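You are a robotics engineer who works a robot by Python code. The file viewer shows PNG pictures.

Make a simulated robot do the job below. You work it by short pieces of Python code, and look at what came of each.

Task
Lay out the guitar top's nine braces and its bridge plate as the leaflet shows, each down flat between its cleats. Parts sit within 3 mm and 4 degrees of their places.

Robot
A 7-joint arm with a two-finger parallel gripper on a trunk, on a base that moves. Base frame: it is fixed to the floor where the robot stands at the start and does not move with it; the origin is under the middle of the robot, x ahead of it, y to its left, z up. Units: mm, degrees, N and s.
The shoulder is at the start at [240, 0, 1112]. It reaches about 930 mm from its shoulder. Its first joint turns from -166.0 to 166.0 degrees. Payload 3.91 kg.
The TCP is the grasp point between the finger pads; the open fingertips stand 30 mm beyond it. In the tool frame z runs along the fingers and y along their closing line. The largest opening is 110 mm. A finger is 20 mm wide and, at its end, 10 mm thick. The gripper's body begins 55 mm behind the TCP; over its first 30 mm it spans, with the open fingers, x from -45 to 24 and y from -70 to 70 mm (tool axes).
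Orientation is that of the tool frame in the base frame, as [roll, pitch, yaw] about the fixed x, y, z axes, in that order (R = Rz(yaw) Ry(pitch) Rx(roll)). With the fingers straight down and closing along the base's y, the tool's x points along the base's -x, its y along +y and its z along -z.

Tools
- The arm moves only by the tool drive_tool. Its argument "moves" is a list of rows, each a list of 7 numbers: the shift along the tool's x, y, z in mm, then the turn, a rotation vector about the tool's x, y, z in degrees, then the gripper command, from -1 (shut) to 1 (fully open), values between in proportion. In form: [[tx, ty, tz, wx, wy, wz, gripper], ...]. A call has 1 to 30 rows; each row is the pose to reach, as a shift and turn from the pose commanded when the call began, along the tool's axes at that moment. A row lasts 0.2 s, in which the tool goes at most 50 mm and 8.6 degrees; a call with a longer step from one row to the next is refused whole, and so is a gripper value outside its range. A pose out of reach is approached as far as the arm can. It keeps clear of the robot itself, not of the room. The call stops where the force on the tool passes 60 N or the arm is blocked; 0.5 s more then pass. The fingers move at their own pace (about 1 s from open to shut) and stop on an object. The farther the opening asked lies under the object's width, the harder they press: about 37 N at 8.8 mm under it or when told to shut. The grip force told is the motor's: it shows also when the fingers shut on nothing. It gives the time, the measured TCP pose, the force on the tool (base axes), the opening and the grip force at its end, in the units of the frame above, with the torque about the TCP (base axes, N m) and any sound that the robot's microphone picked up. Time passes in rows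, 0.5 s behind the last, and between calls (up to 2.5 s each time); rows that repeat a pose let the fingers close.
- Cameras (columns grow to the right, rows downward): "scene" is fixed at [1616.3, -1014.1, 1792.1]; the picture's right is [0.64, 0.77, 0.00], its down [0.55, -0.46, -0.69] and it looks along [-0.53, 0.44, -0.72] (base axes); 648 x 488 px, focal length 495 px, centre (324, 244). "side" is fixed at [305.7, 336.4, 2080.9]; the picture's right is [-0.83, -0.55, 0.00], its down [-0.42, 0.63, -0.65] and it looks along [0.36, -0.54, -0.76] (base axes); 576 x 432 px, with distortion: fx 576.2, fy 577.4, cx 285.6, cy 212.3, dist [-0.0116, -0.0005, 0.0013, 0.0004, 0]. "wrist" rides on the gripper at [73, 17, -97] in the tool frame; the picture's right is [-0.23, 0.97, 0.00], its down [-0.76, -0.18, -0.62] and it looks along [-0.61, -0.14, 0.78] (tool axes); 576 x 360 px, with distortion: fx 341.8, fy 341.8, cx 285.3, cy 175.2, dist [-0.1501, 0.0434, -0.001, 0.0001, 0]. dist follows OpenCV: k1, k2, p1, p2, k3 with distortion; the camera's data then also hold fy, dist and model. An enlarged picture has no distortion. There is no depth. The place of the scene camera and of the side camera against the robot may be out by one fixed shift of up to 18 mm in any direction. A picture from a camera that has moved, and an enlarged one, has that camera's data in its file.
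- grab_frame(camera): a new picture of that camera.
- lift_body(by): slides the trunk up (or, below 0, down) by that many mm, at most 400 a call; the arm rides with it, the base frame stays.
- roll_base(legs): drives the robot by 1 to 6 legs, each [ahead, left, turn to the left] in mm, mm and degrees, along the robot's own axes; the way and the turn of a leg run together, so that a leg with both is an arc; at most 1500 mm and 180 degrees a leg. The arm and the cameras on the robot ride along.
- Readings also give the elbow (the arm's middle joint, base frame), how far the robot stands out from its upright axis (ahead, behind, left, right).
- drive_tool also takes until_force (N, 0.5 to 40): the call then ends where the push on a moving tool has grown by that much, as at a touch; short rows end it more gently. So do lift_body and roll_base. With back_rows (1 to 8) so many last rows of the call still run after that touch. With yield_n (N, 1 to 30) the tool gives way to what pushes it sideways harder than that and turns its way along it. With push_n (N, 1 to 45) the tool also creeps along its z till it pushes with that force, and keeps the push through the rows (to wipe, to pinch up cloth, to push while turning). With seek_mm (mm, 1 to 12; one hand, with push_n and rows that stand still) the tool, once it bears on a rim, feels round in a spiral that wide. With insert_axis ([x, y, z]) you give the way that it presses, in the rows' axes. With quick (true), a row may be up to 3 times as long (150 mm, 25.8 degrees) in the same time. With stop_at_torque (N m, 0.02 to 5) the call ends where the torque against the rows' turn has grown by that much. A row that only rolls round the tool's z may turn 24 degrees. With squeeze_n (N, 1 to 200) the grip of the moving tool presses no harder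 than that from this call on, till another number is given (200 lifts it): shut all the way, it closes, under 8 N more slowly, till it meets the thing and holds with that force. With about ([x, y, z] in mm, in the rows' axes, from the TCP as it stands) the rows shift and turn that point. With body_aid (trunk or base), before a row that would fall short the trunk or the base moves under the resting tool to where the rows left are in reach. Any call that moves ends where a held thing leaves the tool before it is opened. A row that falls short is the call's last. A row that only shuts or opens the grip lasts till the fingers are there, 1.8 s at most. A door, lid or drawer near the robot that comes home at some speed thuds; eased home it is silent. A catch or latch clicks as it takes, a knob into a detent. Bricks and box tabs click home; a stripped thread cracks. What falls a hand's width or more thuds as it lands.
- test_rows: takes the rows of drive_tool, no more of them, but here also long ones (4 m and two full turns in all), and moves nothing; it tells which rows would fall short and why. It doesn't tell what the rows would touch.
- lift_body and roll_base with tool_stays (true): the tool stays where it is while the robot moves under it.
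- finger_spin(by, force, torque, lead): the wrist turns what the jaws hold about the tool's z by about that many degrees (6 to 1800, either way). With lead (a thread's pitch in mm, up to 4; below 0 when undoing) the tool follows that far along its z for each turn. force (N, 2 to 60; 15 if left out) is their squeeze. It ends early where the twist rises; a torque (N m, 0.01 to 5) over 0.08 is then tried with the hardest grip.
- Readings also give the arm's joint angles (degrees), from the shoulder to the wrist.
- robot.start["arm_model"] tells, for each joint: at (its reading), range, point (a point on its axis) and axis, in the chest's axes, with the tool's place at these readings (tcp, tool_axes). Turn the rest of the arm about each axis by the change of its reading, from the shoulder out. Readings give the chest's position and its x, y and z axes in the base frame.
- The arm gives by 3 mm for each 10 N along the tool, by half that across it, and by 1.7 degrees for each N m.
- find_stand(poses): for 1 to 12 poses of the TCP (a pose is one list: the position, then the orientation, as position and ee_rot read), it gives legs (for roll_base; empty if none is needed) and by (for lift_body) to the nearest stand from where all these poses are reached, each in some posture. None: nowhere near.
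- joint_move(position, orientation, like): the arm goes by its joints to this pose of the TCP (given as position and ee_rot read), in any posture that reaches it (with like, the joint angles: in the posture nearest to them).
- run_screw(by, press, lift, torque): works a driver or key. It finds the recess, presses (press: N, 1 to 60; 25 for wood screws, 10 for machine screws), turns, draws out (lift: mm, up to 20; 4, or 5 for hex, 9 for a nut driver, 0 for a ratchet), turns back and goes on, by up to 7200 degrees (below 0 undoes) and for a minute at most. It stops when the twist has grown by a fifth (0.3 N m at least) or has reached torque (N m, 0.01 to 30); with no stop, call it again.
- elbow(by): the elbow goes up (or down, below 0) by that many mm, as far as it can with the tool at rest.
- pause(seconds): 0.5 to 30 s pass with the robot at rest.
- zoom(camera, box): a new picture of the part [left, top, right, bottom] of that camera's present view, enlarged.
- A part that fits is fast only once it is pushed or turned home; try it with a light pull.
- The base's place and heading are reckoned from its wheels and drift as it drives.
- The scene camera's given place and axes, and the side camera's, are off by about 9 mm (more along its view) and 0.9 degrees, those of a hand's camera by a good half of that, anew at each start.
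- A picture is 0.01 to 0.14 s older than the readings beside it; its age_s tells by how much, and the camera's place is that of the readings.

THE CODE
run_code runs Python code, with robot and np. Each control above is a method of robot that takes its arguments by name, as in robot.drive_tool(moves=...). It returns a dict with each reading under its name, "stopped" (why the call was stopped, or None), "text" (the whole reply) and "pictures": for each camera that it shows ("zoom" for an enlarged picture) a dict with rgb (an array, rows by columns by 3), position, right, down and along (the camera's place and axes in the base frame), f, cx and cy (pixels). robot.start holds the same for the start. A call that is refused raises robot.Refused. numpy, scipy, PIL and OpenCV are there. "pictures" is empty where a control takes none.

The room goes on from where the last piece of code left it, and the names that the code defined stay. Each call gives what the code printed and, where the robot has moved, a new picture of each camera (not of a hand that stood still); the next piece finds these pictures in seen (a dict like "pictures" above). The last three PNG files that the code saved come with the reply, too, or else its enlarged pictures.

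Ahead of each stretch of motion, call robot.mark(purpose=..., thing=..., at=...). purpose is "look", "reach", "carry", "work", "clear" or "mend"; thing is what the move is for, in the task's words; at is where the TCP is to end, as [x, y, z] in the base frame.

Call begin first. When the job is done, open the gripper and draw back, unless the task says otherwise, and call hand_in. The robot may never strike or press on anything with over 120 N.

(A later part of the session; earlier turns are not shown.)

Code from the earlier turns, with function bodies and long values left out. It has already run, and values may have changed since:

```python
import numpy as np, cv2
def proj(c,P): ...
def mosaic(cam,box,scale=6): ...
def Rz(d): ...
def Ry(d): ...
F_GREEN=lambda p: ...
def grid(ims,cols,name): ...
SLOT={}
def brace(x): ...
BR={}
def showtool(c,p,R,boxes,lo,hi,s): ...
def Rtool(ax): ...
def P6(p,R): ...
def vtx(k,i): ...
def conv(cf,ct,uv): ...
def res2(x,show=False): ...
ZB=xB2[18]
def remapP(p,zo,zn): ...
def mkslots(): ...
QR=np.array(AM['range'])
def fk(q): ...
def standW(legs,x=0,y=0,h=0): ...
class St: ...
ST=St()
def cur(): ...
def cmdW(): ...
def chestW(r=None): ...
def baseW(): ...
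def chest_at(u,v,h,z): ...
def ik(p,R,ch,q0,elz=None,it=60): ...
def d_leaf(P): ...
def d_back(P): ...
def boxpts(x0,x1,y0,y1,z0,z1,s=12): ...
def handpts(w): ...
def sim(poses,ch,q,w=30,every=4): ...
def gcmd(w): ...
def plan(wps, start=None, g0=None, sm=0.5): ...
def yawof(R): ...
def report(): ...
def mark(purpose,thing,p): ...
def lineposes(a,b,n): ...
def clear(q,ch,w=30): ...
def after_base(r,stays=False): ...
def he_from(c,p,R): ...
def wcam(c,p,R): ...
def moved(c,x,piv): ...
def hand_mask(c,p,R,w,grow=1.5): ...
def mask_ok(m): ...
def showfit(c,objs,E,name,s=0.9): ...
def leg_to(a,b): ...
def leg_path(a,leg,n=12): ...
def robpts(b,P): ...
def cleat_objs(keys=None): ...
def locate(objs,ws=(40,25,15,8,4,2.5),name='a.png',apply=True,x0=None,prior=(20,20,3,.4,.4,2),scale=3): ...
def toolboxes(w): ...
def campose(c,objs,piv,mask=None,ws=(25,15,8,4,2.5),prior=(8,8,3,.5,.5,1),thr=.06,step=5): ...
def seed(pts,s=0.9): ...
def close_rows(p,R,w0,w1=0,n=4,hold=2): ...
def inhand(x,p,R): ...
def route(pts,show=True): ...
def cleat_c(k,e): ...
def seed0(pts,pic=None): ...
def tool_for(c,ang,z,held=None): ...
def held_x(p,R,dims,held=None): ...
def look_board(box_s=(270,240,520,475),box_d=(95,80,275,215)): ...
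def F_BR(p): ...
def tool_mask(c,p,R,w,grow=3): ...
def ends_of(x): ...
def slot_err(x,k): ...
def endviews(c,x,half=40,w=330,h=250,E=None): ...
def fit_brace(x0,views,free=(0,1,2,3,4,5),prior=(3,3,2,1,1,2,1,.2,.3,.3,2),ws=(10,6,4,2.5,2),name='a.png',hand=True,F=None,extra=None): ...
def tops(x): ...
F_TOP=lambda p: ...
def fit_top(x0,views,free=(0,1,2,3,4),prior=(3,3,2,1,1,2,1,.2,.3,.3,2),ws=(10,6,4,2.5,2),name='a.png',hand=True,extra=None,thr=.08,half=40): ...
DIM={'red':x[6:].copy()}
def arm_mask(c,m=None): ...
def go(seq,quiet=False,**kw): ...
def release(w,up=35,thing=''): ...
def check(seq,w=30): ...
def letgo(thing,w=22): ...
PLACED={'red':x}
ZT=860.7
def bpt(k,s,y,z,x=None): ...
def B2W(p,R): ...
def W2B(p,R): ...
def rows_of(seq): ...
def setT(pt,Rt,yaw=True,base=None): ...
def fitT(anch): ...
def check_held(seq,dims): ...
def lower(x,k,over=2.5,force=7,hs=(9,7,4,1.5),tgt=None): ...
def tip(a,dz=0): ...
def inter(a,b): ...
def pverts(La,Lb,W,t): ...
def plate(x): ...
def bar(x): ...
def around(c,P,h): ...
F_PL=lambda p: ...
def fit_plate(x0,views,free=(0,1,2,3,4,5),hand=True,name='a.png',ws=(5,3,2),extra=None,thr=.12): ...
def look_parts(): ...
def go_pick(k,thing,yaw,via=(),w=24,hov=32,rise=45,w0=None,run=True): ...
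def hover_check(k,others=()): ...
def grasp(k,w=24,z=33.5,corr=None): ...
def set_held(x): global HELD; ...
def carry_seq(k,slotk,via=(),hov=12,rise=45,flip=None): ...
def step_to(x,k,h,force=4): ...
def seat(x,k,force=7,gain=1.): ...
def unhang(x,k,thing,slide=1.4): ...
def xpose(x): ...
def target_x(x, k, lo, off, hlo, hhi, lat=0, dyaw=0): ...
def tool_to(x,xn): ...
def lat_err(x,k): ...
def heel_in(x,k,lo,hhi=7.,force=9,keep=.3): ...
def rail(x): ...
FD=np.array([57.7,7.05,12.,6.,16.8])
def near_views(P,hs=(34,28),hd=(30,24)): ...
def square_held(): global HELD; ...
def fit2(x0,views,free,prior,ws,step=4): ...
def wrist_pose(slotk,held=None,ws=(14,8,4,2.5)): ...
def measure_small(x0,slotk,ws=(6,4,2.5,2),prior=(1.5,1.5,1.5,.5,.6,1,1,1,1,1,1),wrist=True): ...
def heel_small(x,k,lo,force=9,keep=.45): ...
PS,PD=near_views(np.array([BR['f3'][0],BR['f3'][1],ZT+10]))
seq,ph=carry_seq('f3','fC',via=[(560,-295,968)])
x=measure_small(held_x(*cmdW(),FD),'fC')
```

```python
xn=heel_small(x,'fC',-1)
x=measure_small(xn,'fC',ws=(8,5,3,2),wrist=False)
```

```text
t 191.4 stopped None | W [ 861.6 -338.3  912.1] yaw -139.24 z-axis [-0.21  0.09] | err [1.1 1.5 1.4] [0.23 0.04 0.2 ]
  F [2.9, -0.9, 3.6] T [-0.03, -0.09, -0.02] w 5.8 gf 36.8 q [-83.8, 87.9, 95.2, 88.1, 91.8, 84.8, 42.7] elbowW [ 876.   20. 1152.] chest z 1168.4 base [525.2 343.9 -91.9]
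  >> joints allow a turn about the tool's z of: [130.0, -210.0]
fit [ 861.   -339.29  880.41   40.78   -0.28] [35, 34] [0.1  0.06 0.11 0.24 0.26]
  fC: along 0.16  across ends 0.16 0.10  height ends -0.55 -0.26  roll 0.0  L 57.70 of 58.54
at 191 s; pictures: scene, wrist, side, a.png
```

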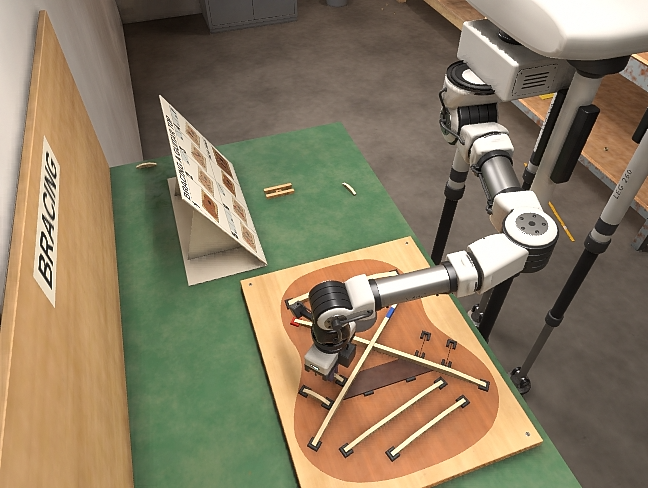

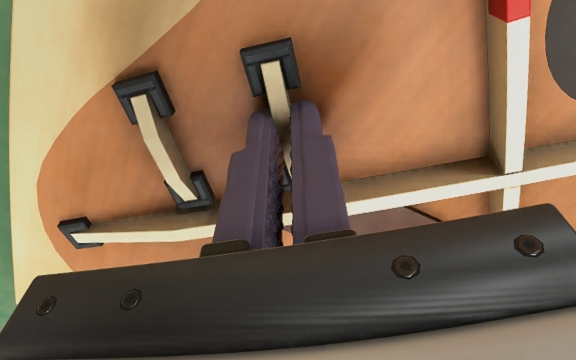

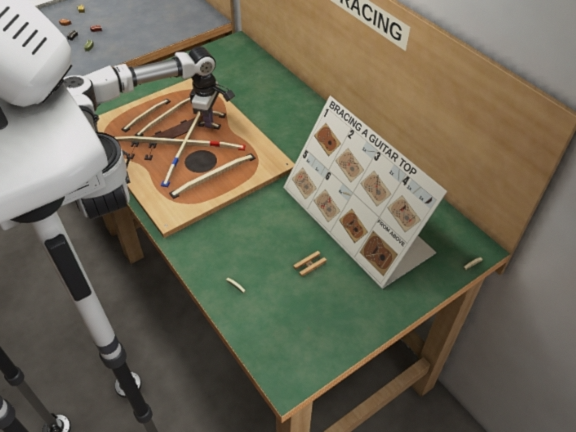

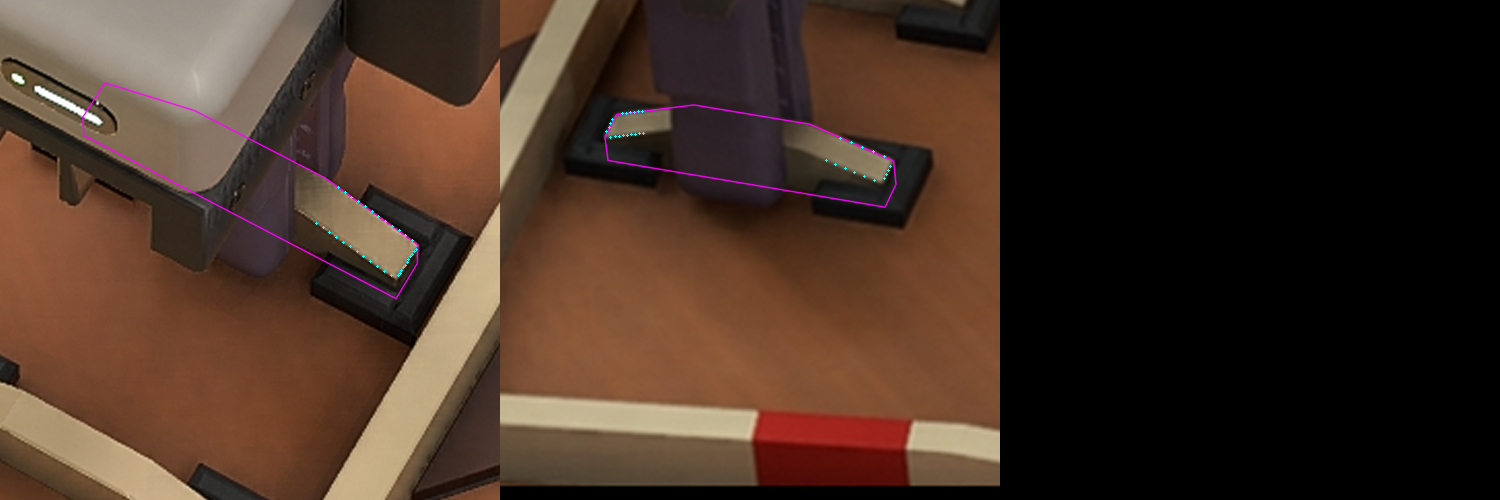

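```python
PLACED['fC']=x
print(QR.T); print(robot.start['arm_model'])
PS,PD=look_parts()
for k in('f2',):
    xx=fit_top(BR[k],[PS,PD],free=(0,1,3),ws=(6,4,2.5,2),name='a.png')
A,B=near_views(np.array([26.7,-623,ZT+10]))
x4=fit_top(BR['f4'],[A,B],free=(0,1,3),ws=(6,4,2.5,2),name='b.png')
seq=go_pick('f2','finger brace',-165.3,via=[(600,-260,975),(420,-195,975)],w=18,hov=26,run=False)
for s in seq: print(s[0].round(0),round(yawof(s[1]),1), np.linalg.norm((s[0]-chestW()[0])[:2]).round())
```

```text
[[-164.  -66. -147.    2. -164. -115. -172.]
 [ 164.  124.  147.  147.  164.  115.  172.]]
{'at': [24.09, 112.01, 67.32, 107.2, 61.52, 103.31, 40.88], 'range': [[-164.0, 164.0], [-66.0, 124.0], [-147.0, 147.0], [2.0, 147.0], [-164.0, 164.0], [-115.0, 115.0], [-172.0, 172.0]], 'point': [[100.0, 0.0, 100.0], [100.0, 0.0, 0.0], [191.4, -40.9, 40.5], [386.7, -163.9, 147.6], [325.1, -258.1, 190.5], [145.0, -413.9, 246.9], [144.9, -413.9, 176.9]], 'axis': [[0.0, 0.0, -1.0], [-0.4082, -0.9129, 0.0], [0.8463, -0.3785, 0.3748], [0.1583, -0.4932, -0.8554], [-0.7361, -0.6364, 0.2306], [0.654, -0.7565, -0.0002], [-0.0005, -0.0001, -1.0]], 'slides': [False, False, False, False, False, False, False], 'tcp': [144.8, -413.9, 41.9], 'tool_axes': [[-1.0, 0.0007, 0.0005], [0.0007, 1.0, -0.0001], [-0.0005, -0.0001, -1.0]]}
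fit [326.03 -92.3  860.7   14.72   0.     0.    57.7    7.05  12.     6.    16.8 ] 0.1 [70, 96] [0.05 0.03 0.08]
fit [  26.66 -623.11  860.7    85.47    0.      0.     57.7     7.05   12.      6.     16.8 ] 0.07 [60, 84] [0.03 0.06 0.09]
rows 19 clear {'upper': [255, 445], 'fore': [228, 346], 'hand': [140, 321]} ik err 0.1 q end [-30.  90.  99. 146.  98.  84. -43.] q range [-87.  88.  89.  89.  87.  84. -43.] [-30.  94.  99. 146.  98.  88.  42.] | every row is in reach
[ 860. -340.  916.] -139.4 640.0
[ 860. -340.  931.] -139.5 640.0
[ 848. -336.  948.] -140.0 630.0
[ 819. -327.  958.] -141.3 608.0
[ 777. -314.  962.] -143.2 578.0
[ 735. -301.  965.] -145.1 548.0
[ 692. -288.  968.] -147.0 520.0
[ 649. -275.  971.] -148.9 496.0
[ 606. -261.  974.] -150.9 473.0
[ 564. -247.  975.] -152.8 453.0
[ 522. -232.  975.] -154.7 436.0
[ 479. -216.  975.] -156.6 423.0
[ 439. -198.  974.] -158.6 412.0
[ 403. -174.  969.] -160.7 397.0
[ 373. -143.  962.] -162.8 379.0
[ 348. -117.  950.] -164.4 366.0
[ 333. -100.  936.] -165.2 359.0
[328. -94. 924.] -165.3 357.0
[326. -92. 920.] -165.3 357.0
at 191 s; pictures: scene, wrist, side, a.png, b.png
```

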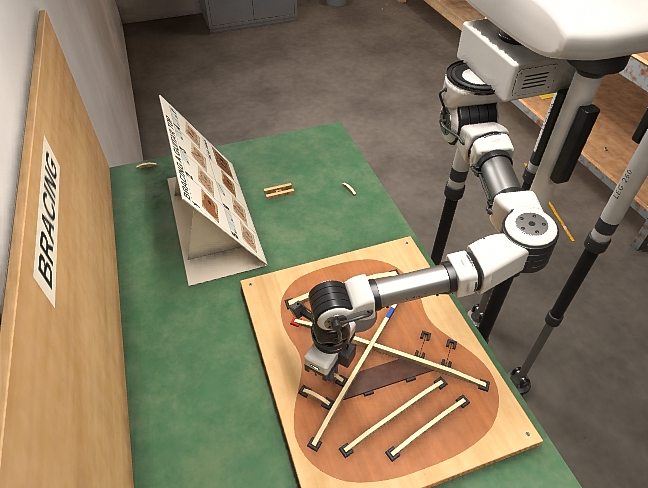

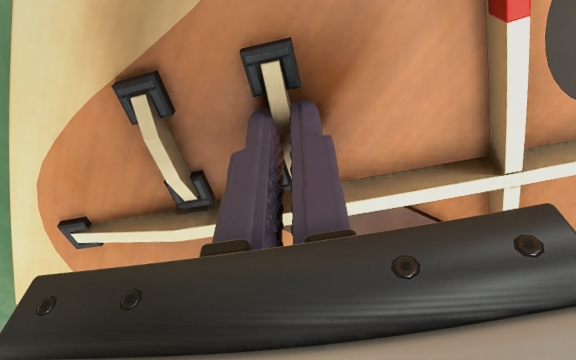

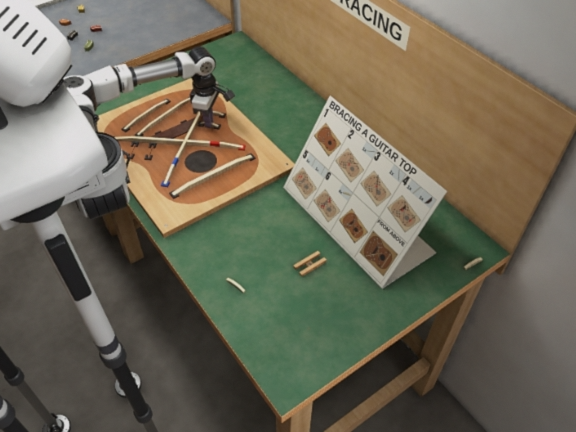

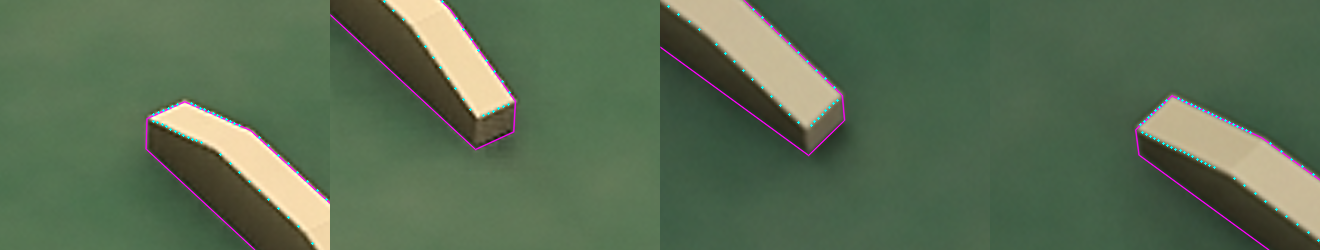

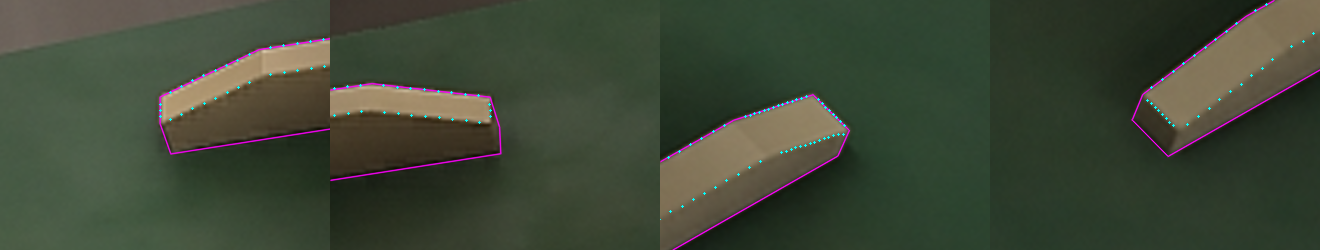

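```python
BR['f4']=x4
def Rtilt(yaw,t): return Rz(yaw)@Ry(-t)@Rz(-yaw)@Rtool(yaw)
print(Rtilt(-94.5,20).round(2))
def tilt_pose(b,yaw,t,low=2.5):
    R=Rtilt(yaw,t);zt=R[:,2];fw=np.array([np.cos(np.radians(yaw)),np.sin(np.radians(yaw)),0])
    hz=low+10*np.sin(np.radians(t));tip=np.array([b[0],b[1],ZT+hz])+fw*(8.5-hz)*np.tan(np.radians(t))
    return tip-30*zt,R
pg,Rg=tilt_pose(BR['f4'],-94.5,20);print(pg)
p,R=cmdW();q0=np.array(ST.r['joint angles'])
for st in[(-50,358,-86),(-100,350,-84),(0,360,-90)]:
    print(st);a=baseW();ch=chest_at(*st,chestW()[0][2])
    rel=Rz(-a[2])@(np.array([845,-335,1000])-[a[0],a[1],0]);H=Rz(st[2])@rel+[st[0],st[1],0];RH=Rz(st[2]-a[2])@R
    W_=[(H,RH),(np.array([70,-335,1000.]),Rtilt(-110,8)),(np.array([12,-440,985.]),Rtilt(-100,14)),(pg-Rg[:,2]*60+[-5,0,0],Rg),(pg,Rg)]
    poses=sum([lineposes(a_,b_,8) for a_,b_ in zip(W_[:-1],W_[1:])],[])
    sim(poses,ch,q0,18,every=4)
```

```text
[[-0.07 -1.   -0.03]
 [-0.94  0.08 -0.34]
 [ 0.34 -0.   -0.94]]
[  27.39612797 -613.81913508  894.81098006]
(-50, 358, -86)
[ 305. -291. 1000.] [-85.  94.  88.  97.  85.  90.  32.] 0.0 {'upper': (502, 749), 'fore': (206, 399), 'hand': (111, 360), 'elbow': array([ 325.,   74., 1194.])}
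[ 171. -316. 1000.] [-78.  94.  87. 110.  86.  86.   1.] 0.0 {'upper': (467, 709), 'fore': (195, 386), 'hand': (90, 329), 'elbow': array([ 318.,   34., 1194.])}
[  63. -348.  998.] [-67.  94.  88. 114.  89.  83. -25.] 0.0 {'upper': (410, 642), 'fore': (179, 367), 'hand': (68, 297), 'elbow': array([ 294.,  -33., 1195.])}
[  34. -401.  991.] [-59.  93.  89. 107.  93.  80. -31.] 0.0 {'upper': (368, 597), 'fore': (147, 326), 'hand': (56, 248), 'elbow': array([ 270.,  -78., 1189.])}
[  14. -459.  981.] [-51.  92.  90.  97.  96.  77. -34.] 0.0 {'upper': (329, 556), 'fore': (113, 278), 'hand': (38, 194), 'elbow': array([ 239., -119., 1181.])}
[  20. -536.  964.] [-42.  90.  91.  80.  99.  73. -29.] 0.0 {'upper': (288, 517), 'fore': (59, 212), 'hand': (24, 123), 'elbow': array([ 201., -157., 1167.])}
[  24. -596.  944.] [-34.  88.  91.  64.  99.  69. -23.] 0.0 {'upper': (254, 486), 'fore': (26, 160), 'hand': (38, 67), 'elbow': array([ 158., -188., 1152.])}
[  26. -606.  916.] [-31.  85.  92.  59. 100.  67. -21.] 0.0 {'upper': (241, 480), 'fore': (16, 149), 'hand': (40, 57), 'elbow': array([ 146., -194., 1138.])}
[  27. -614.  895.] [-30.  84.  93.  55. 100.  65. -19.] 0.0 {'upper': (232, 475), 'fore': (9, 142), 'hand': (49, 49), 'elbow': array([ 135., -199., 1126.])}
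(-100, 350, -84)
[ 280. -285. 1000.] [-85.  94.  88.  96.  85.  90.  33.] 0.0 {'upper': (506, 754), 'fore': (211, 404), 'hand': (116, 364), 'elbow': array([ 285.,   80., 1194.])}
[ 160. -314. 1000.] [-79.  94.  87. 109.  86.  86.   4.] 0.0 {'upper': (477, 721), 'fore': (197, 388), 'hand': (92, 331), 'elbow': array([ 280.,   46., 1193.])}
[  63. -348.  998.] [-70.  94.  88. 113.  89.  83. -19.] 0.0 {'upper': (427, 663), 'fore': (179, 367), 'hand': (68, 297), 'elbow': array([ 264.,  -12., 1193.])}
[  34. -401.  991.] [-61.  93.  89. 107.  92.  80. -26.] 0.0 {'upper': (383, 616), 'fore': (147, 326), 'hand': (56, 248), 'elbow': array([ 244.,  -59., 1187.])}
[  14. -459.  981.] [-53.  92.  90.  97.  96.  77. -30.] 0.0 {'upper': (341, 572), 'fore': (113, 278), 'hand': (38, 194), 'elbow': array([ 216., -103., 1179.])}
[  20. -536.  964.] [-44.  89.  91.  81.  98.  73. -25.] 0.0 {'upper': (297, 529), 'fore': (59, 212), 'hand': (24, 123), 'elbow': array([ 179., -146., 1165.])}
[  24. -596.  944.] [-36.  87.  91.  64.  99.  69. -20.] 0.0 {'upper': (259, 494), 'fore': (28, 160), 'hand': (38, 67), 'elbow': array([ 137., -181., 1151.])}
[  26. -606.  916.] [-33.  85.  92.  60.  99.  67. -18.] 0.0 {'upper': (246, 486), 'fore': (18, 149), 'hand': (40, 57), 'elbow': array([ 126., -188., 1136.])}
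[  27. -614.  895.] [-32.  83.  92.  56. 100.  65. -16.] 0.0 {'upper': (236, 481), 'fore': (12, 142), 'hand': (49, 49), 'elbow': array([ 115., -194., 1125.])}
(0, 360, -90)
[ 309. -311. 1000.] [-85.  94.  88.  97.  85.  90.  32.] 0.0 {'upper': (482, 726), 'fore': (189, 378), 'hand': (93, 344), 'elbow': array([ 354.,   51., 1194.])}
[ 172. -325. 1000.] [-78.  94.  87. 111.  86.  86.  -2.] 0.0 {'upper': (450, 688), 'fore': (188, 377), 'hand': (82, 322), 'elbow': array([ 345.,   14., 1195.])}
[  63. -348.  998.] [-67.  94.  88. 115.  90.  83. -30.] 0.0 {'upper': (394, 623), 'fore': (179, 367), 'hand': (68, 297), 'elbow': array([ 317.,  -52., 1197.])}
[  34. -401.  991.] [-59.  94.  89. 108.  93.  80. -35.] 0.0 {'upper': (354, 579), 'fore': (147, 326), 'hand': (56, 248), 'elbow': array([ 290.,  -95., 1191.])}
[  14. -459.  981.] [-51.  92.  91.  97.  97.  77. -38.] 0.0 {'upper': (317, 541), 'fore': (113, 278), 'hand': (38, 194), 'elbow': array([ 258., -133., 1183.])}
[  20. -536.  964.] [-43.  90.  92.  81.  99.  73. -33.] 0.0 {'upper': (280, 507), 'fore': (59, 212), 'hand': (24, 123), 'elbow': array([ 219., -168., 1169.])}
[  24. -596.  944.] [-35.  88.  92.  64. 100.  69. -27.] 0.0 {'upper': (248, 479), 'fore': (24, 160), 'hand': (38, 67), 'elbow': array([ 176., -196., 1154.])}
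[  26. -606.  916.] [-33.  86.  93.  60. 101.  67. -25.] 0.0 {'upper': (236, 473), 'fore': (13, 149), 'hand': (40, 57), 'elbow': array([ 164., -201., 1139.])}
[  27. -614.  895.] [-31.  84.  93.  56. 101.  65. -23.] 0.0 {'upper': (227, 469), 'fore': (6, 142), 'hand': (49, 49), 'elbow': array([ 153., -205., 1128.])}
at 191 s; pictures: none, as the robot has not moved
```

```python
res=[]
for t in(0,12,20):
  pg,Rg=tilt_pose(BR['f4'],-94.5,t)
  for uc in(-120,-180,-240,-300,-360,-420):
    for vc in(160,200,240,280,320,360):
        if np.hypot(uc-20,vc+38)<385: continue
        h=np.degrees(np.arctan2(-623-vc,27-uc));ch=chest_at(uc,vc,h,chestW()[0][2])
        sh=ch[0]+ch[1]@[100,0,0];wr=pg-205*Rg[:,2]
        d=np.linalg.norm(sh-wr)
        if d>700 or d<620: continue
        q=q0.copy();W_=[(np.array([200,-300,1000.]),Rtool(-125)),(np.array([20,-340,1000.]),Rtilt(-110,t*.4)),(np.array([-5,-470,985.]),Rtilt(-100,t*.7)),(pg-Rg[:,2]*60+[-5,0,0],Rg),(pg,Rg)]
        mn=[]
        for P_,R_ in sum([lineposes(a_,b_,6) for a_,b_ in zip(W_[:-1],W_[1:])],[]):
            q,e=ik(P_,R_,ch,q);c=clear(q,ch,18);mn.append((c['fore'][0],c['hand'][0],c['hand'][1]))
        print(t,(uc,vc,round(h)),'d',round(d),'q',q.round(0),'clear',np.min(mn,0),'base',round(np.hypot(uc-20,vc+38)-340))
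```

```text
0 (-300, 200, -68) d 649 q [-32.  87.  97.  64.  90.  82.  -6.] clear [27 42  3] base 59
0 (-300, 240, -69) d 686 q [-24.  86.  96.  48.  89.  83.   1.] clear [34 42  3] base 84
0 (-360, 160, -64) d 637 q [-34.  87.  97.  68.  90.  82.  -3.] clear [30 42  3] base 88
0 (-360, 200, -65) d 673 q [-27.  86.  96.  54.  89.  83.   2.] clear [36 42  3] base 108
0 (-420, 160, -60) d 665 q [-29.  86.  96.  57.  90.  83.   5.] clear [39 42  3] base 142
12 (-180, 320, -78) d 684 q [-26.  84.  92.  49.  94.  73.  -7.] clear [17 36 29] base 70
12 (-240, 280, -74) d 661 q [-31.  84.  93.  59.  95.  73.  -8.] clear [16 36 29] base 71
12 (-240, 320, -74) d 699 q [-22.  84.  91.  41.  93.  73.   1.] clear [26 36 29] base 102
12 (-300, 240, -69) d 644 q [-35.  84.  93.  65.  95.  73.  -6.] clear [18 36 29] base 84
12 (-300, 280, -70) d 681 q [-27.  84.  92.  51.  93.  73.   1.] clear [25 36 29] base 111
12 (-360, 200, -65) d 632 q [-37.  84.  94.  69.  95.  73.  -3.] clear [21 36 29] base 108
12 (-360, 240, -66) d 668 q [-30.  84.  92.  56.  93.  73.   2.] clear [27 36 29] base 131
12 (-420, 160, -60) d 627 q [-38.  84.  94.  71.  94.  73.   1.] clear [26 36 29] base 142
12 (-420, 200, -61) d 661 q [-32.  84.  92.  59.  93.  73.   6.] clear [31 36 29] base 160
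12 (-420, 240, -63) d 695 q [-24.  84.  91.  43.  91.  73.  13.] clear [35 36 29] base 180
20 (-120, 360, -81) d 682 q [-27.  83.  91.  50.  99.  65. -12.] clear [16 32 49] base 82
20 (-180, 320, -78) d 655 q [-33.  83.  92.  61. 100.  65. -13.] clear [15 32 49] base 70
20 (-180, 360, -78) d 693 q [-24.  83.  90.  44.  97.  65.  -4.] clear [21 32 49] base 105
20 (-240, 280, -74) d 633 q [-37.  83.  92.  69. 100.  66. -12.] clear [15 32 49] base 71
20 (-240, 320, -74) d 671 q [-30.  82.  90.  55.  98.  65.  -5.] clear [21 32 49] base 102
20 (-300, 280, -70) d 654 q [-34.  82.  91.  62.  98.  66.  -4.] clear [22 32 49] base 111
20 (-300, 320, -71) d 691 q [-26.  82.  89.  46.  95.  65.   4.] clear [26 32 49] base 140
20 (-360, 240, -66) d 642 q [-37.  82.  91.  66.  97.  66.  -1.] clear [24 32 49] base 131
20 (-360, 280, -67) d 678 q [-29.  82.  89.  52.  95.  66.   5.] clear [27 32 49] base 156
20 (-420, 200, -61) d 637 q [-38.  82.  91.  68.  96.  66.   3.] clear [26 32 49] base 160
20 (-420, 240, -63) d 671 q [-31.  82.  89.  55.  94.  66.   9.] clear [29 32 49] base 180
at 191 s; pictures: none, as the robot has not moved
```

```python
letgo('finger brace',18)
p,R=cmdW();pg,Rg=tilt_pose(BR['f4'],-94.5,14)
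up=np.array([p[0],p[1]-5,995.]);seq=plan([(p+[0,0,30],R,None,130),(up,Rtool(yawof(R)),None,200)])
mark('clear','finger brace',up);go(seq)
legs=route([(-265,312,-72)])
A,B=near_views(np.array([*SLOT['fC']['c'],ZB+12]))
xx=fit_top(PLACED['fC'],[A,B]);slot_err(xx,'fC')
```

```text
t 194.8 stopped None | W [ 860.  -345.2  996. ] yaw -139.24 z-axis [-0.21  0.09] | err [-0.5 -0.5  1. ] [0.09 0.21 0.2 ]
  F [0.0, -0.3, -0.7] T [0.0, 0.02, -0.01] w 17.6 gf 0.0 q [-83.1, 94.1, 89.7, 87.5, 85.7, 90.6, 42.8] elbowW [ 876.   18. 1193.] chest z 1168.3 base [525.3 343.9 -91.9]
  >> joints allow a turn about the tool's z of: [130.0, -210.0]
[ -79.2 -791.    19.9] leg clearance 52 min v 312.0 hand [ 578. -258.  996.] [ 285. -222.  996.] hand min v -334.0
fit [ 860.89 -339.17  880.47   40.66   -0.06    0.     57.7     7.05   12.      6.     16.8 ] 0.11 [102, 75] [0.03 0.03 0.04 0.08 0.13]
  fC: along 0.15  across ends 0.38 0.20  height ends -0.38 -0.32  roll 0.0  L 57.70 of 58.54
at 195 s; pictures: scene, wrist, side, a.png
```

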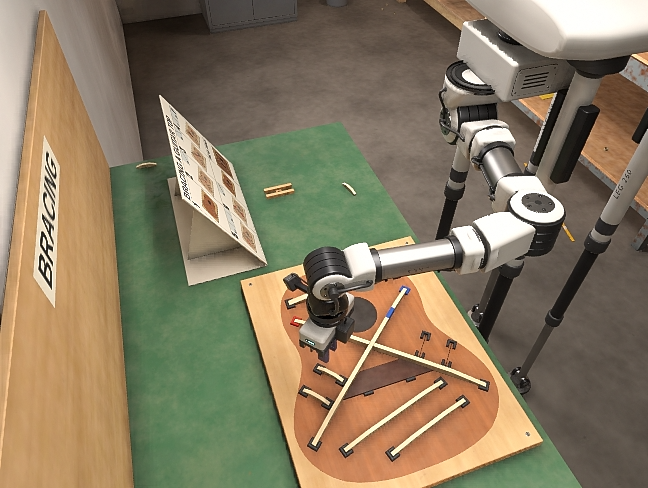

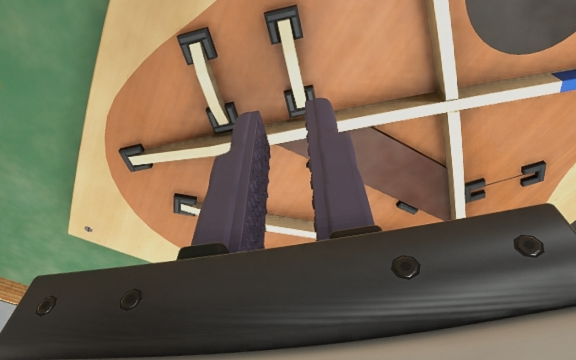

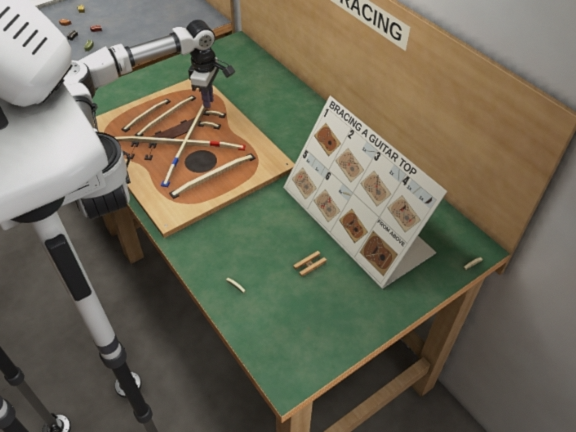

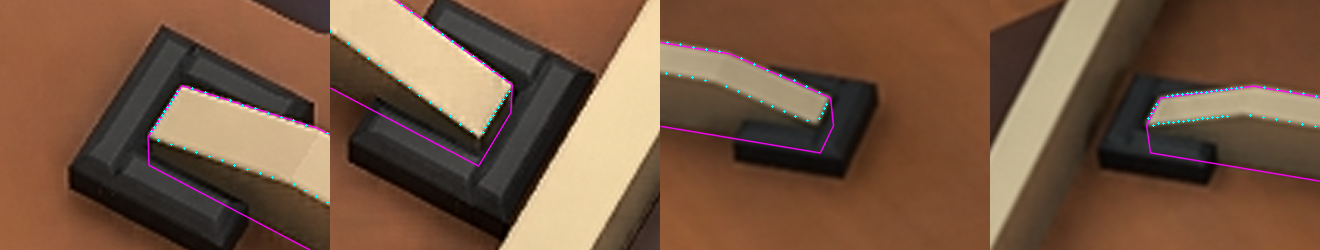

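```python
PLACED['fC']=xx
mark('reach','finger brace',pg)
after_base(robot.roll_base(legs=legs))
ST.last=dict(M=mosaic('wrist',[0,0,576,270],scale=3))
c=wcam(ST.last['M'],*cur());_=showfit(c,[(brace(BR['f2']),F_GREEN),([np.array([[-8,6,ZT],[600,6,ZT],[600,5.5,ZT]])],F_GREEN)],None,'a.png')
```

```text
t 201.4 stopped None | W [ 304.8 -212.3  996.2] yaw -119.24 z-axis [-0.22  0.01] | err [0. 0. 0.] [0. 0. 0.]
  F [0.4, -0.8, 0.4] T [-0.02, 0.0, 0.02] w 17.6 gf 0.0 q [-83.2, 94.1, 89.6, 87.6, 85.7, 90.6, 42.8] elbowW [ 193.  125. 1193.] chest z 1168.3 base [-242.2  319.6  -71.8]
at 201 s; pictures: scene, wrist, side, a.png
```

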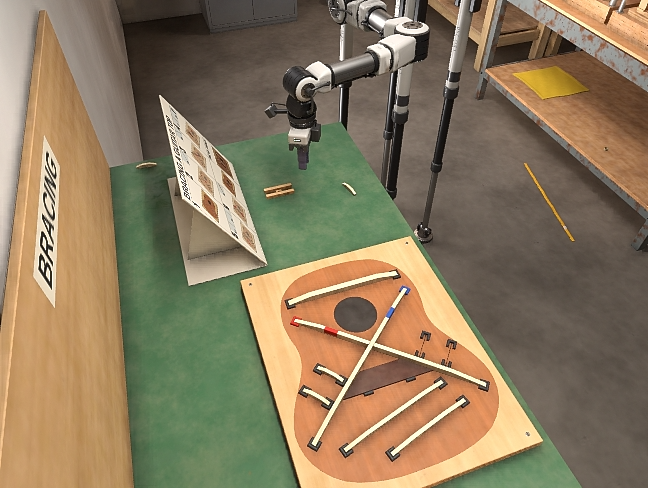

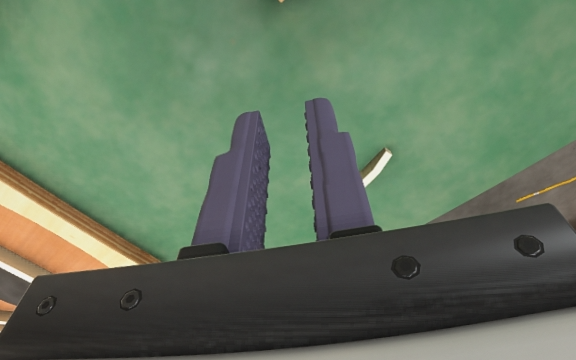

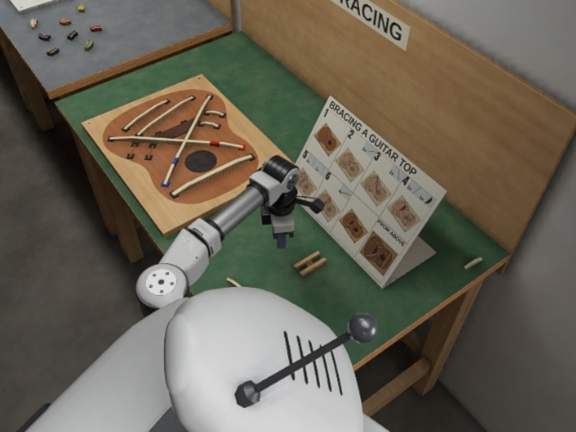

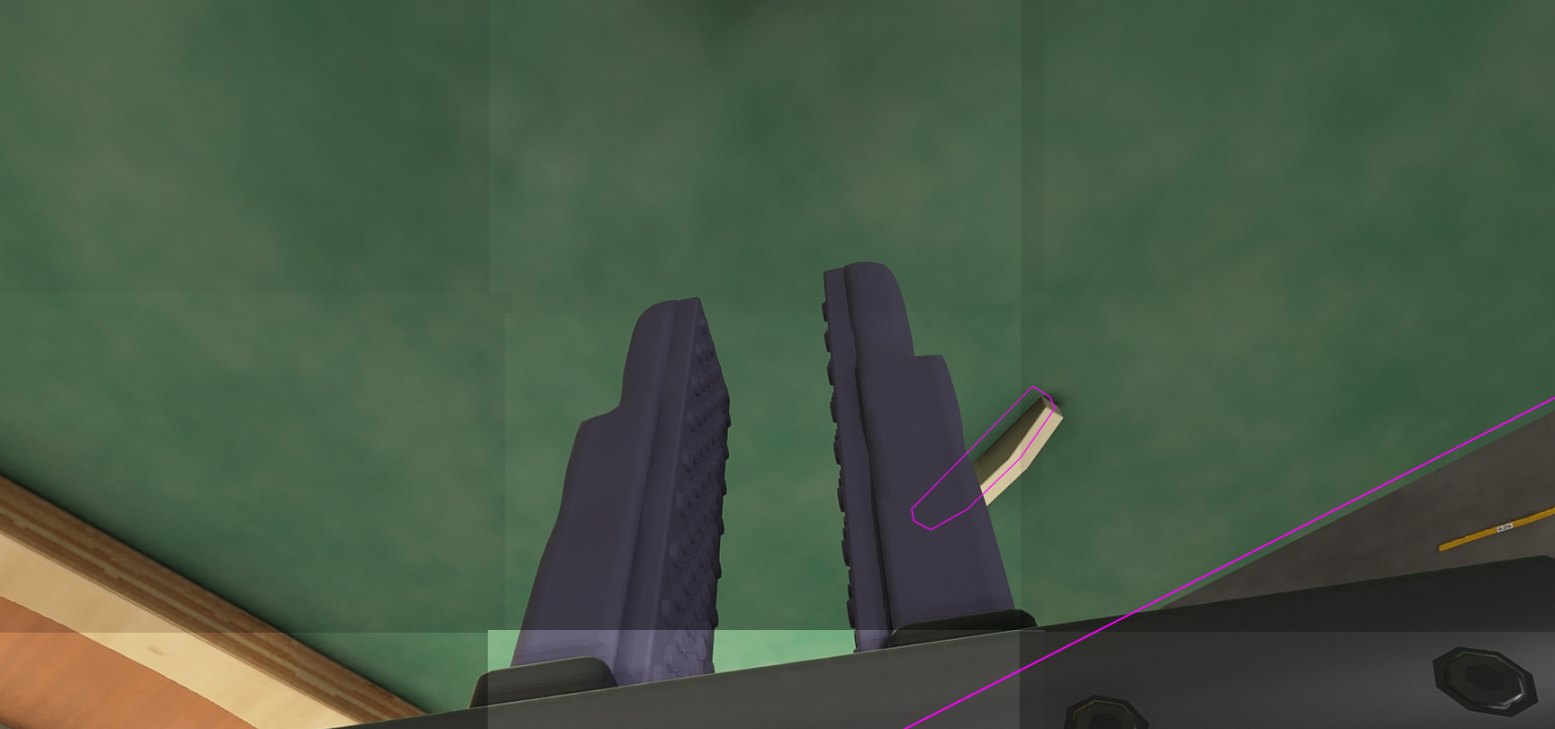

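```python
V=brace(BR['f2'])[0];c=wcam(ST.last['M'],*cur());print((proj(c,V)*.9).round(0)); print((V-BR['f2'][:3]).round(1))
# bench front edge and the board's left edge from the fixed cameras
PS,PD=look_board((230,225,560,487),(70,65,300,240))
_=showfit(PS,[],None,'b.png',.7);_=showfit(PD,[],None,'c.png',.9)
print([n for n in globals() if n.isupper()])
```

```text
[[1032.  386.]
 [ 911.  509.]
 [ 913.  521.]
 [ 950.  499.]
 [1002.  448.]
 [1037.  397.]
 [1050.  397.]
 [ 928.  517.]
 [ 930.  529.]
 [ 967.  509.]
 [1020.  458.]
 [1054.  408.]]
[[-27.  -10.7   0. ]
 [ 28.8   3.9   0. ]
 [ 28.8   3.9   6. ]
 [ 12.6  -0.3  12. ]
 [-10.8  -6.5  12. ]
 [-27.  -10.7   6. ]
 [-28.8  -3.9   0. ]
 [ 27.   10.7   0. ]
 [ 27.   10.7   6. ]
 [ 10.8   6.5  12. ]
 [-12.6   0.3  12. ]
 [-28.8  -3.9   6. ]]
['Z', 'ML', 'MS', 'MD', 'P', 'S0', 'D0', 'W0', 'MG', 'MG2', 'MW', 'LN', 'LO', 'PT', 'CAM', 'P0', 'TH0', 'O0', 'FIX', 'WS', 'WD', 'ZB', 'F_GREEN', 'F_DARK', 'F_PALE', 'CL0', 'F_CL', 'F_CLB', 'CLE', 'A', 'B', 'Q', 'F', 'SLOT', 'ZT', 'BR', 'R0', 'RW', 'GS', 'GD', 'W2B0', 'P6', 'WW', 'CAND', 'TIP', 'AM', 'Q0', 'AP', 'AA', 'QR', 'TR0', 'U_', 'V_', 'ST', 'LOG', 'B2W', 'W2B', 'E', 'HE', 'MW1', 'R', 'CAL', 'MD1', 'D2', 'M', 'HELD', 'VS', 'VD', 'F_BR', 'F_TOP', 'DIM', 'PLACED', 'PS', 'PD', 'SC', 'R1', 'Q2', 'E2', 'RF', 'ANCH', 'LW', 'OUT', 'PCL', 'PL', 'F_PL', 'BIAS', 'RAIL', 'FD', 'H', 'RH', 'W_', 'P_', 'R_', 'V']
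at 201 s; pictures: b.png, c.png
```

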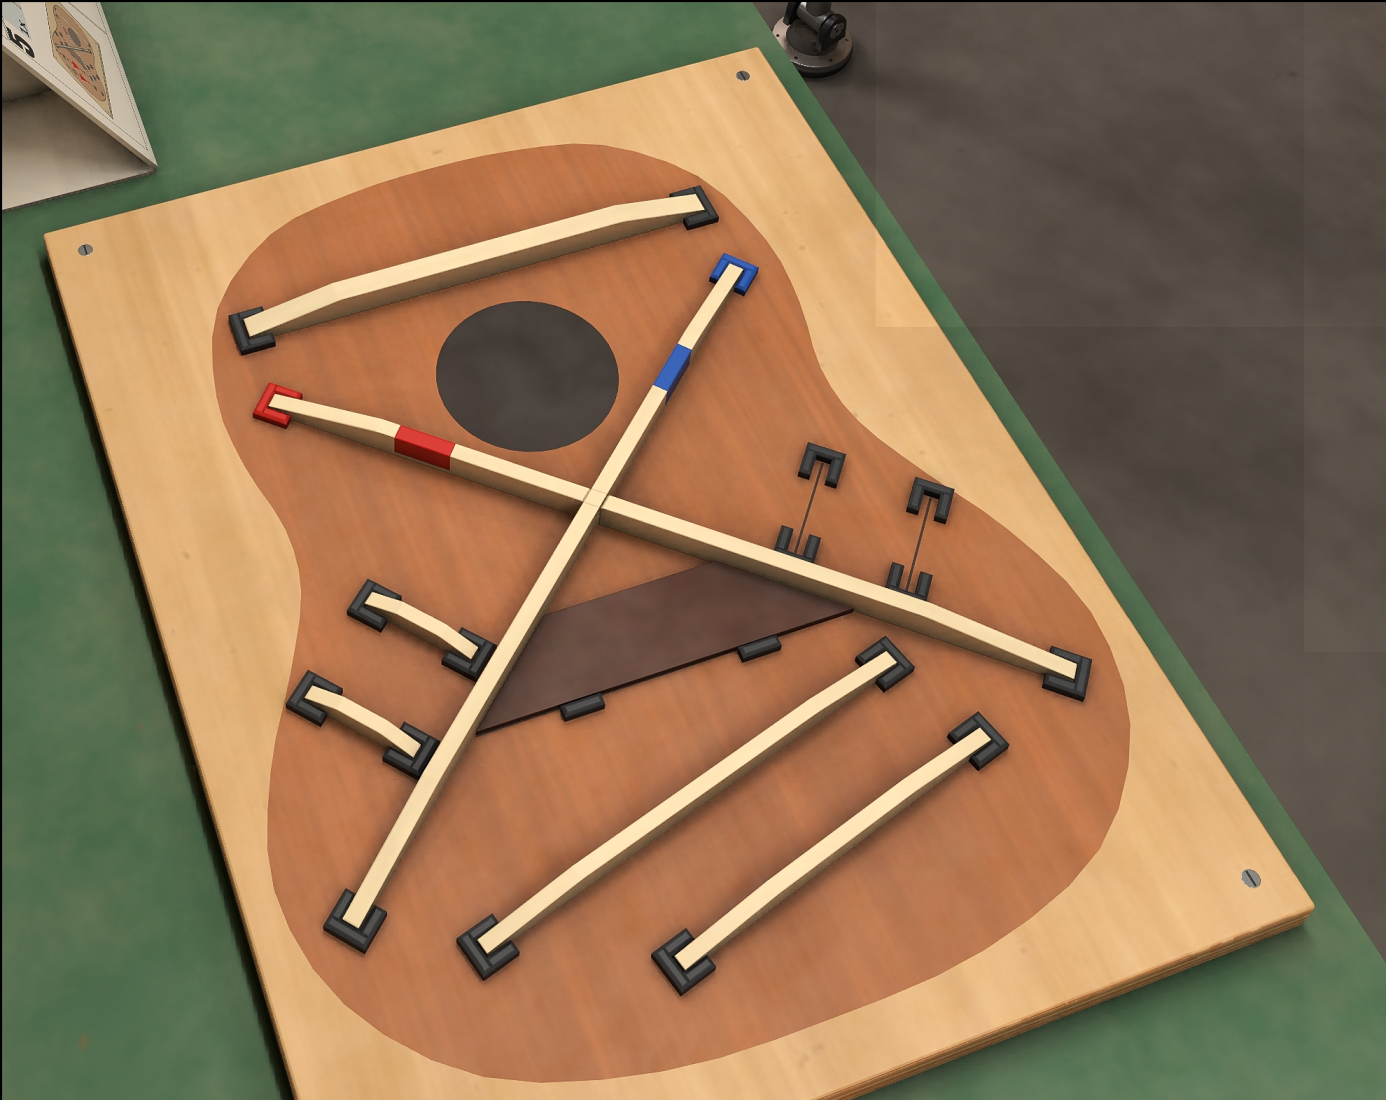

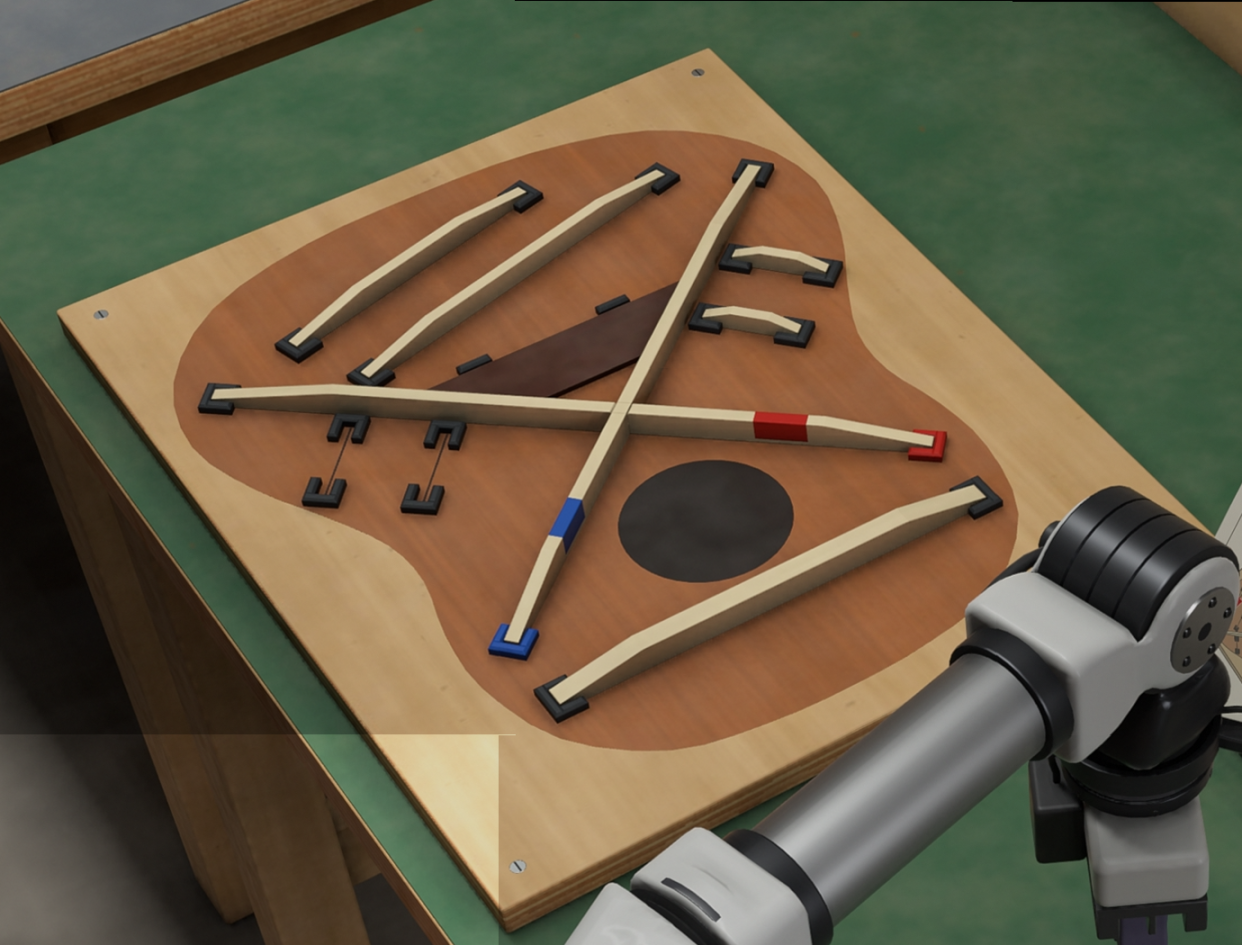

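```python
for k in PLACED:
    if k=='plate': continue
    xx=fit_top(PLACED[k],[PS,PD],ws=(5,3,2),name=None);slot_err(xx,k)
def onz(c,uv,z):
    d=c['along']+c['right']*(uv[0]-c['cx'])/c['f']+c['down']*(uv[1]-c['cy'])/c['f'];return c['position']+d*(z-c['position'][2])/d[2]
print('board left edge',onz(PS,np.array([44,235])/.7,ZB).round(1),onz(PS,np.array([758,47])/.7,ZB).round(1),onz(PD,np.array([505,912])/.9,ZB).round(1))
print('bench front',onz(PS,np.array([754,3])/.7,ZT).round(1),onz(PS,np.array([1385,962])/.7,ZT).round(1))
x0=seed([(V[11],(1062,418)),(V[5],(1046,408)),(V[10],(1028,468))])
cc=locate([(brace(BR['f2']),F_GREEN)],ws=(6,4,2.5),x0=x0,apply=False)
print('front edge seen',[onz(cc,np.array(uv)/.9,ZT).round(1) for uv in[(1165,608),(1554,411)]])
print('board edge seen',[onz(cc,np.array(uv)/.9,ZB).round(1) for uv in[(0,527),(357,724)]])
p,R=ST.last['p'],ST.last['R'];print(p,yawof(R),cur()[0],yawof(cur()[1]))
A,B=near_views(p+[0,0,30],hs=(30,40),hd=(30,40))
grid([showtool(c_,p,R,toolboxes(ST.r['width']),(0,0),c_['rgb'].shape[1::-1],1.5) for c_ in(A,B)],2,'b.png')
```

```text
fit [ 849.32 -215.02  880.55   49.01    0.05    0.    407.51    8.09   15.96    6.     65.5 ] 0.19 [619, 383] [0.03 0.03 0.02 0.01 0.01]
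  red: along 0.45  across ends -0.24 0.16  height ends -0.08 -0.47  roll 0.0  L 407.51 of 408.41
fit [ 849.2  -260.24  880.61  -49.05   -0.01    0.    407.99    8.04   15.89    6.     59.53] 0.12 [564, 305] [0.03 0.03 0.03 0.   0.01]
  blue: along 0.09  across ends 0.31 0.23  height ends -0.24 -0.18  roll 0.0  L 407.99 of 408.55
fit [ 667.64 -236.94  880.59  -90.05    0.      0.    262.38   11.95   15.95    6.     50.38] 0.17 [359, 278] [0.01 0.03 0.02 0.01 0.01]
  cross: along 0.73  across ends -0.35 -0.31  height ends -0.24 -0.22  roll 0.0  L 262.38 of 263.35
fit [ 979.33 -251.32  880.62  105.26    0.01    0.    235.21    7.07   13.91    6.     48.07] 0.14 [376, 202] [0.01 0.03 0.02 0.01 0.02]
  tone1: along -0.48  across ends 0.72 0.12  height ends -0.22 -0.17  roll 0.0  L 235.21 of 236.05
fit [1019.97 -202.47  880.42  105.43   -0.07    0.    179.03    7.05   14.32    6.     50.84] 0.15 [293, 157] [0.02 0.05 0.03 0.01 0.04]
  tone2: along -0.53  across ends 0.72 0.85  height ends -0.29 -0.50  roll 0.0  L 179.03 of 180.19
fit [ 897.41 -380.56  880.54   40.77   -0.01    0.     57.7     7.05   12.      6.     16.8 ] 0.11 [104, 74] [0.03 0.03 0.04 0.07 0.13]
  fD: along 0.61  across ends -0.12 -0.32  height ends -0.29 -0.28  roll 0.0  L 57.70 of 58.46
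fit [ 860.93 -339.17  880.52   40.67   -0.04    0.     57.7     7.05   12.      6.     16.8 ] 0.1 [102, 75] [0.03 0.03 0.04 0.08 0.13]
  fC: along 0.18  across ends 0.35 0.17  height ends -0.31 -0.27  roll 0.0  L 57.70 of 58.54
board left edge [ 565.5 -455.3  880.8] [565.1 -19.4 880.8] [561.1 -19.9 880.8]
bench front [512.7   6.  860.7] [1135.5    4.5  860.7]
seed [ 0.16 -4.98  0.02  0.    0.    0.16] 0.4
seen-read: dp [ 1.31 -4.64  0.21] dr [-0.03 -0.04  0.66] n 45 med 0.09
front edge seen [array([313.8,   7.2, 860.7]), array([184.7,   5.3, 860.7])]
board edge seen [array([ 561.8, -287.6,  880.8]), array([ 565.1, -158.9,  880.8])]
[ 306.12532135 -216.89974947  996.41232349] -118.58107396876223 [ 304.8194606  -212.25670163  996.2       ] -119.24185331419744
at 201 s; pictures: a.png, b.png
```

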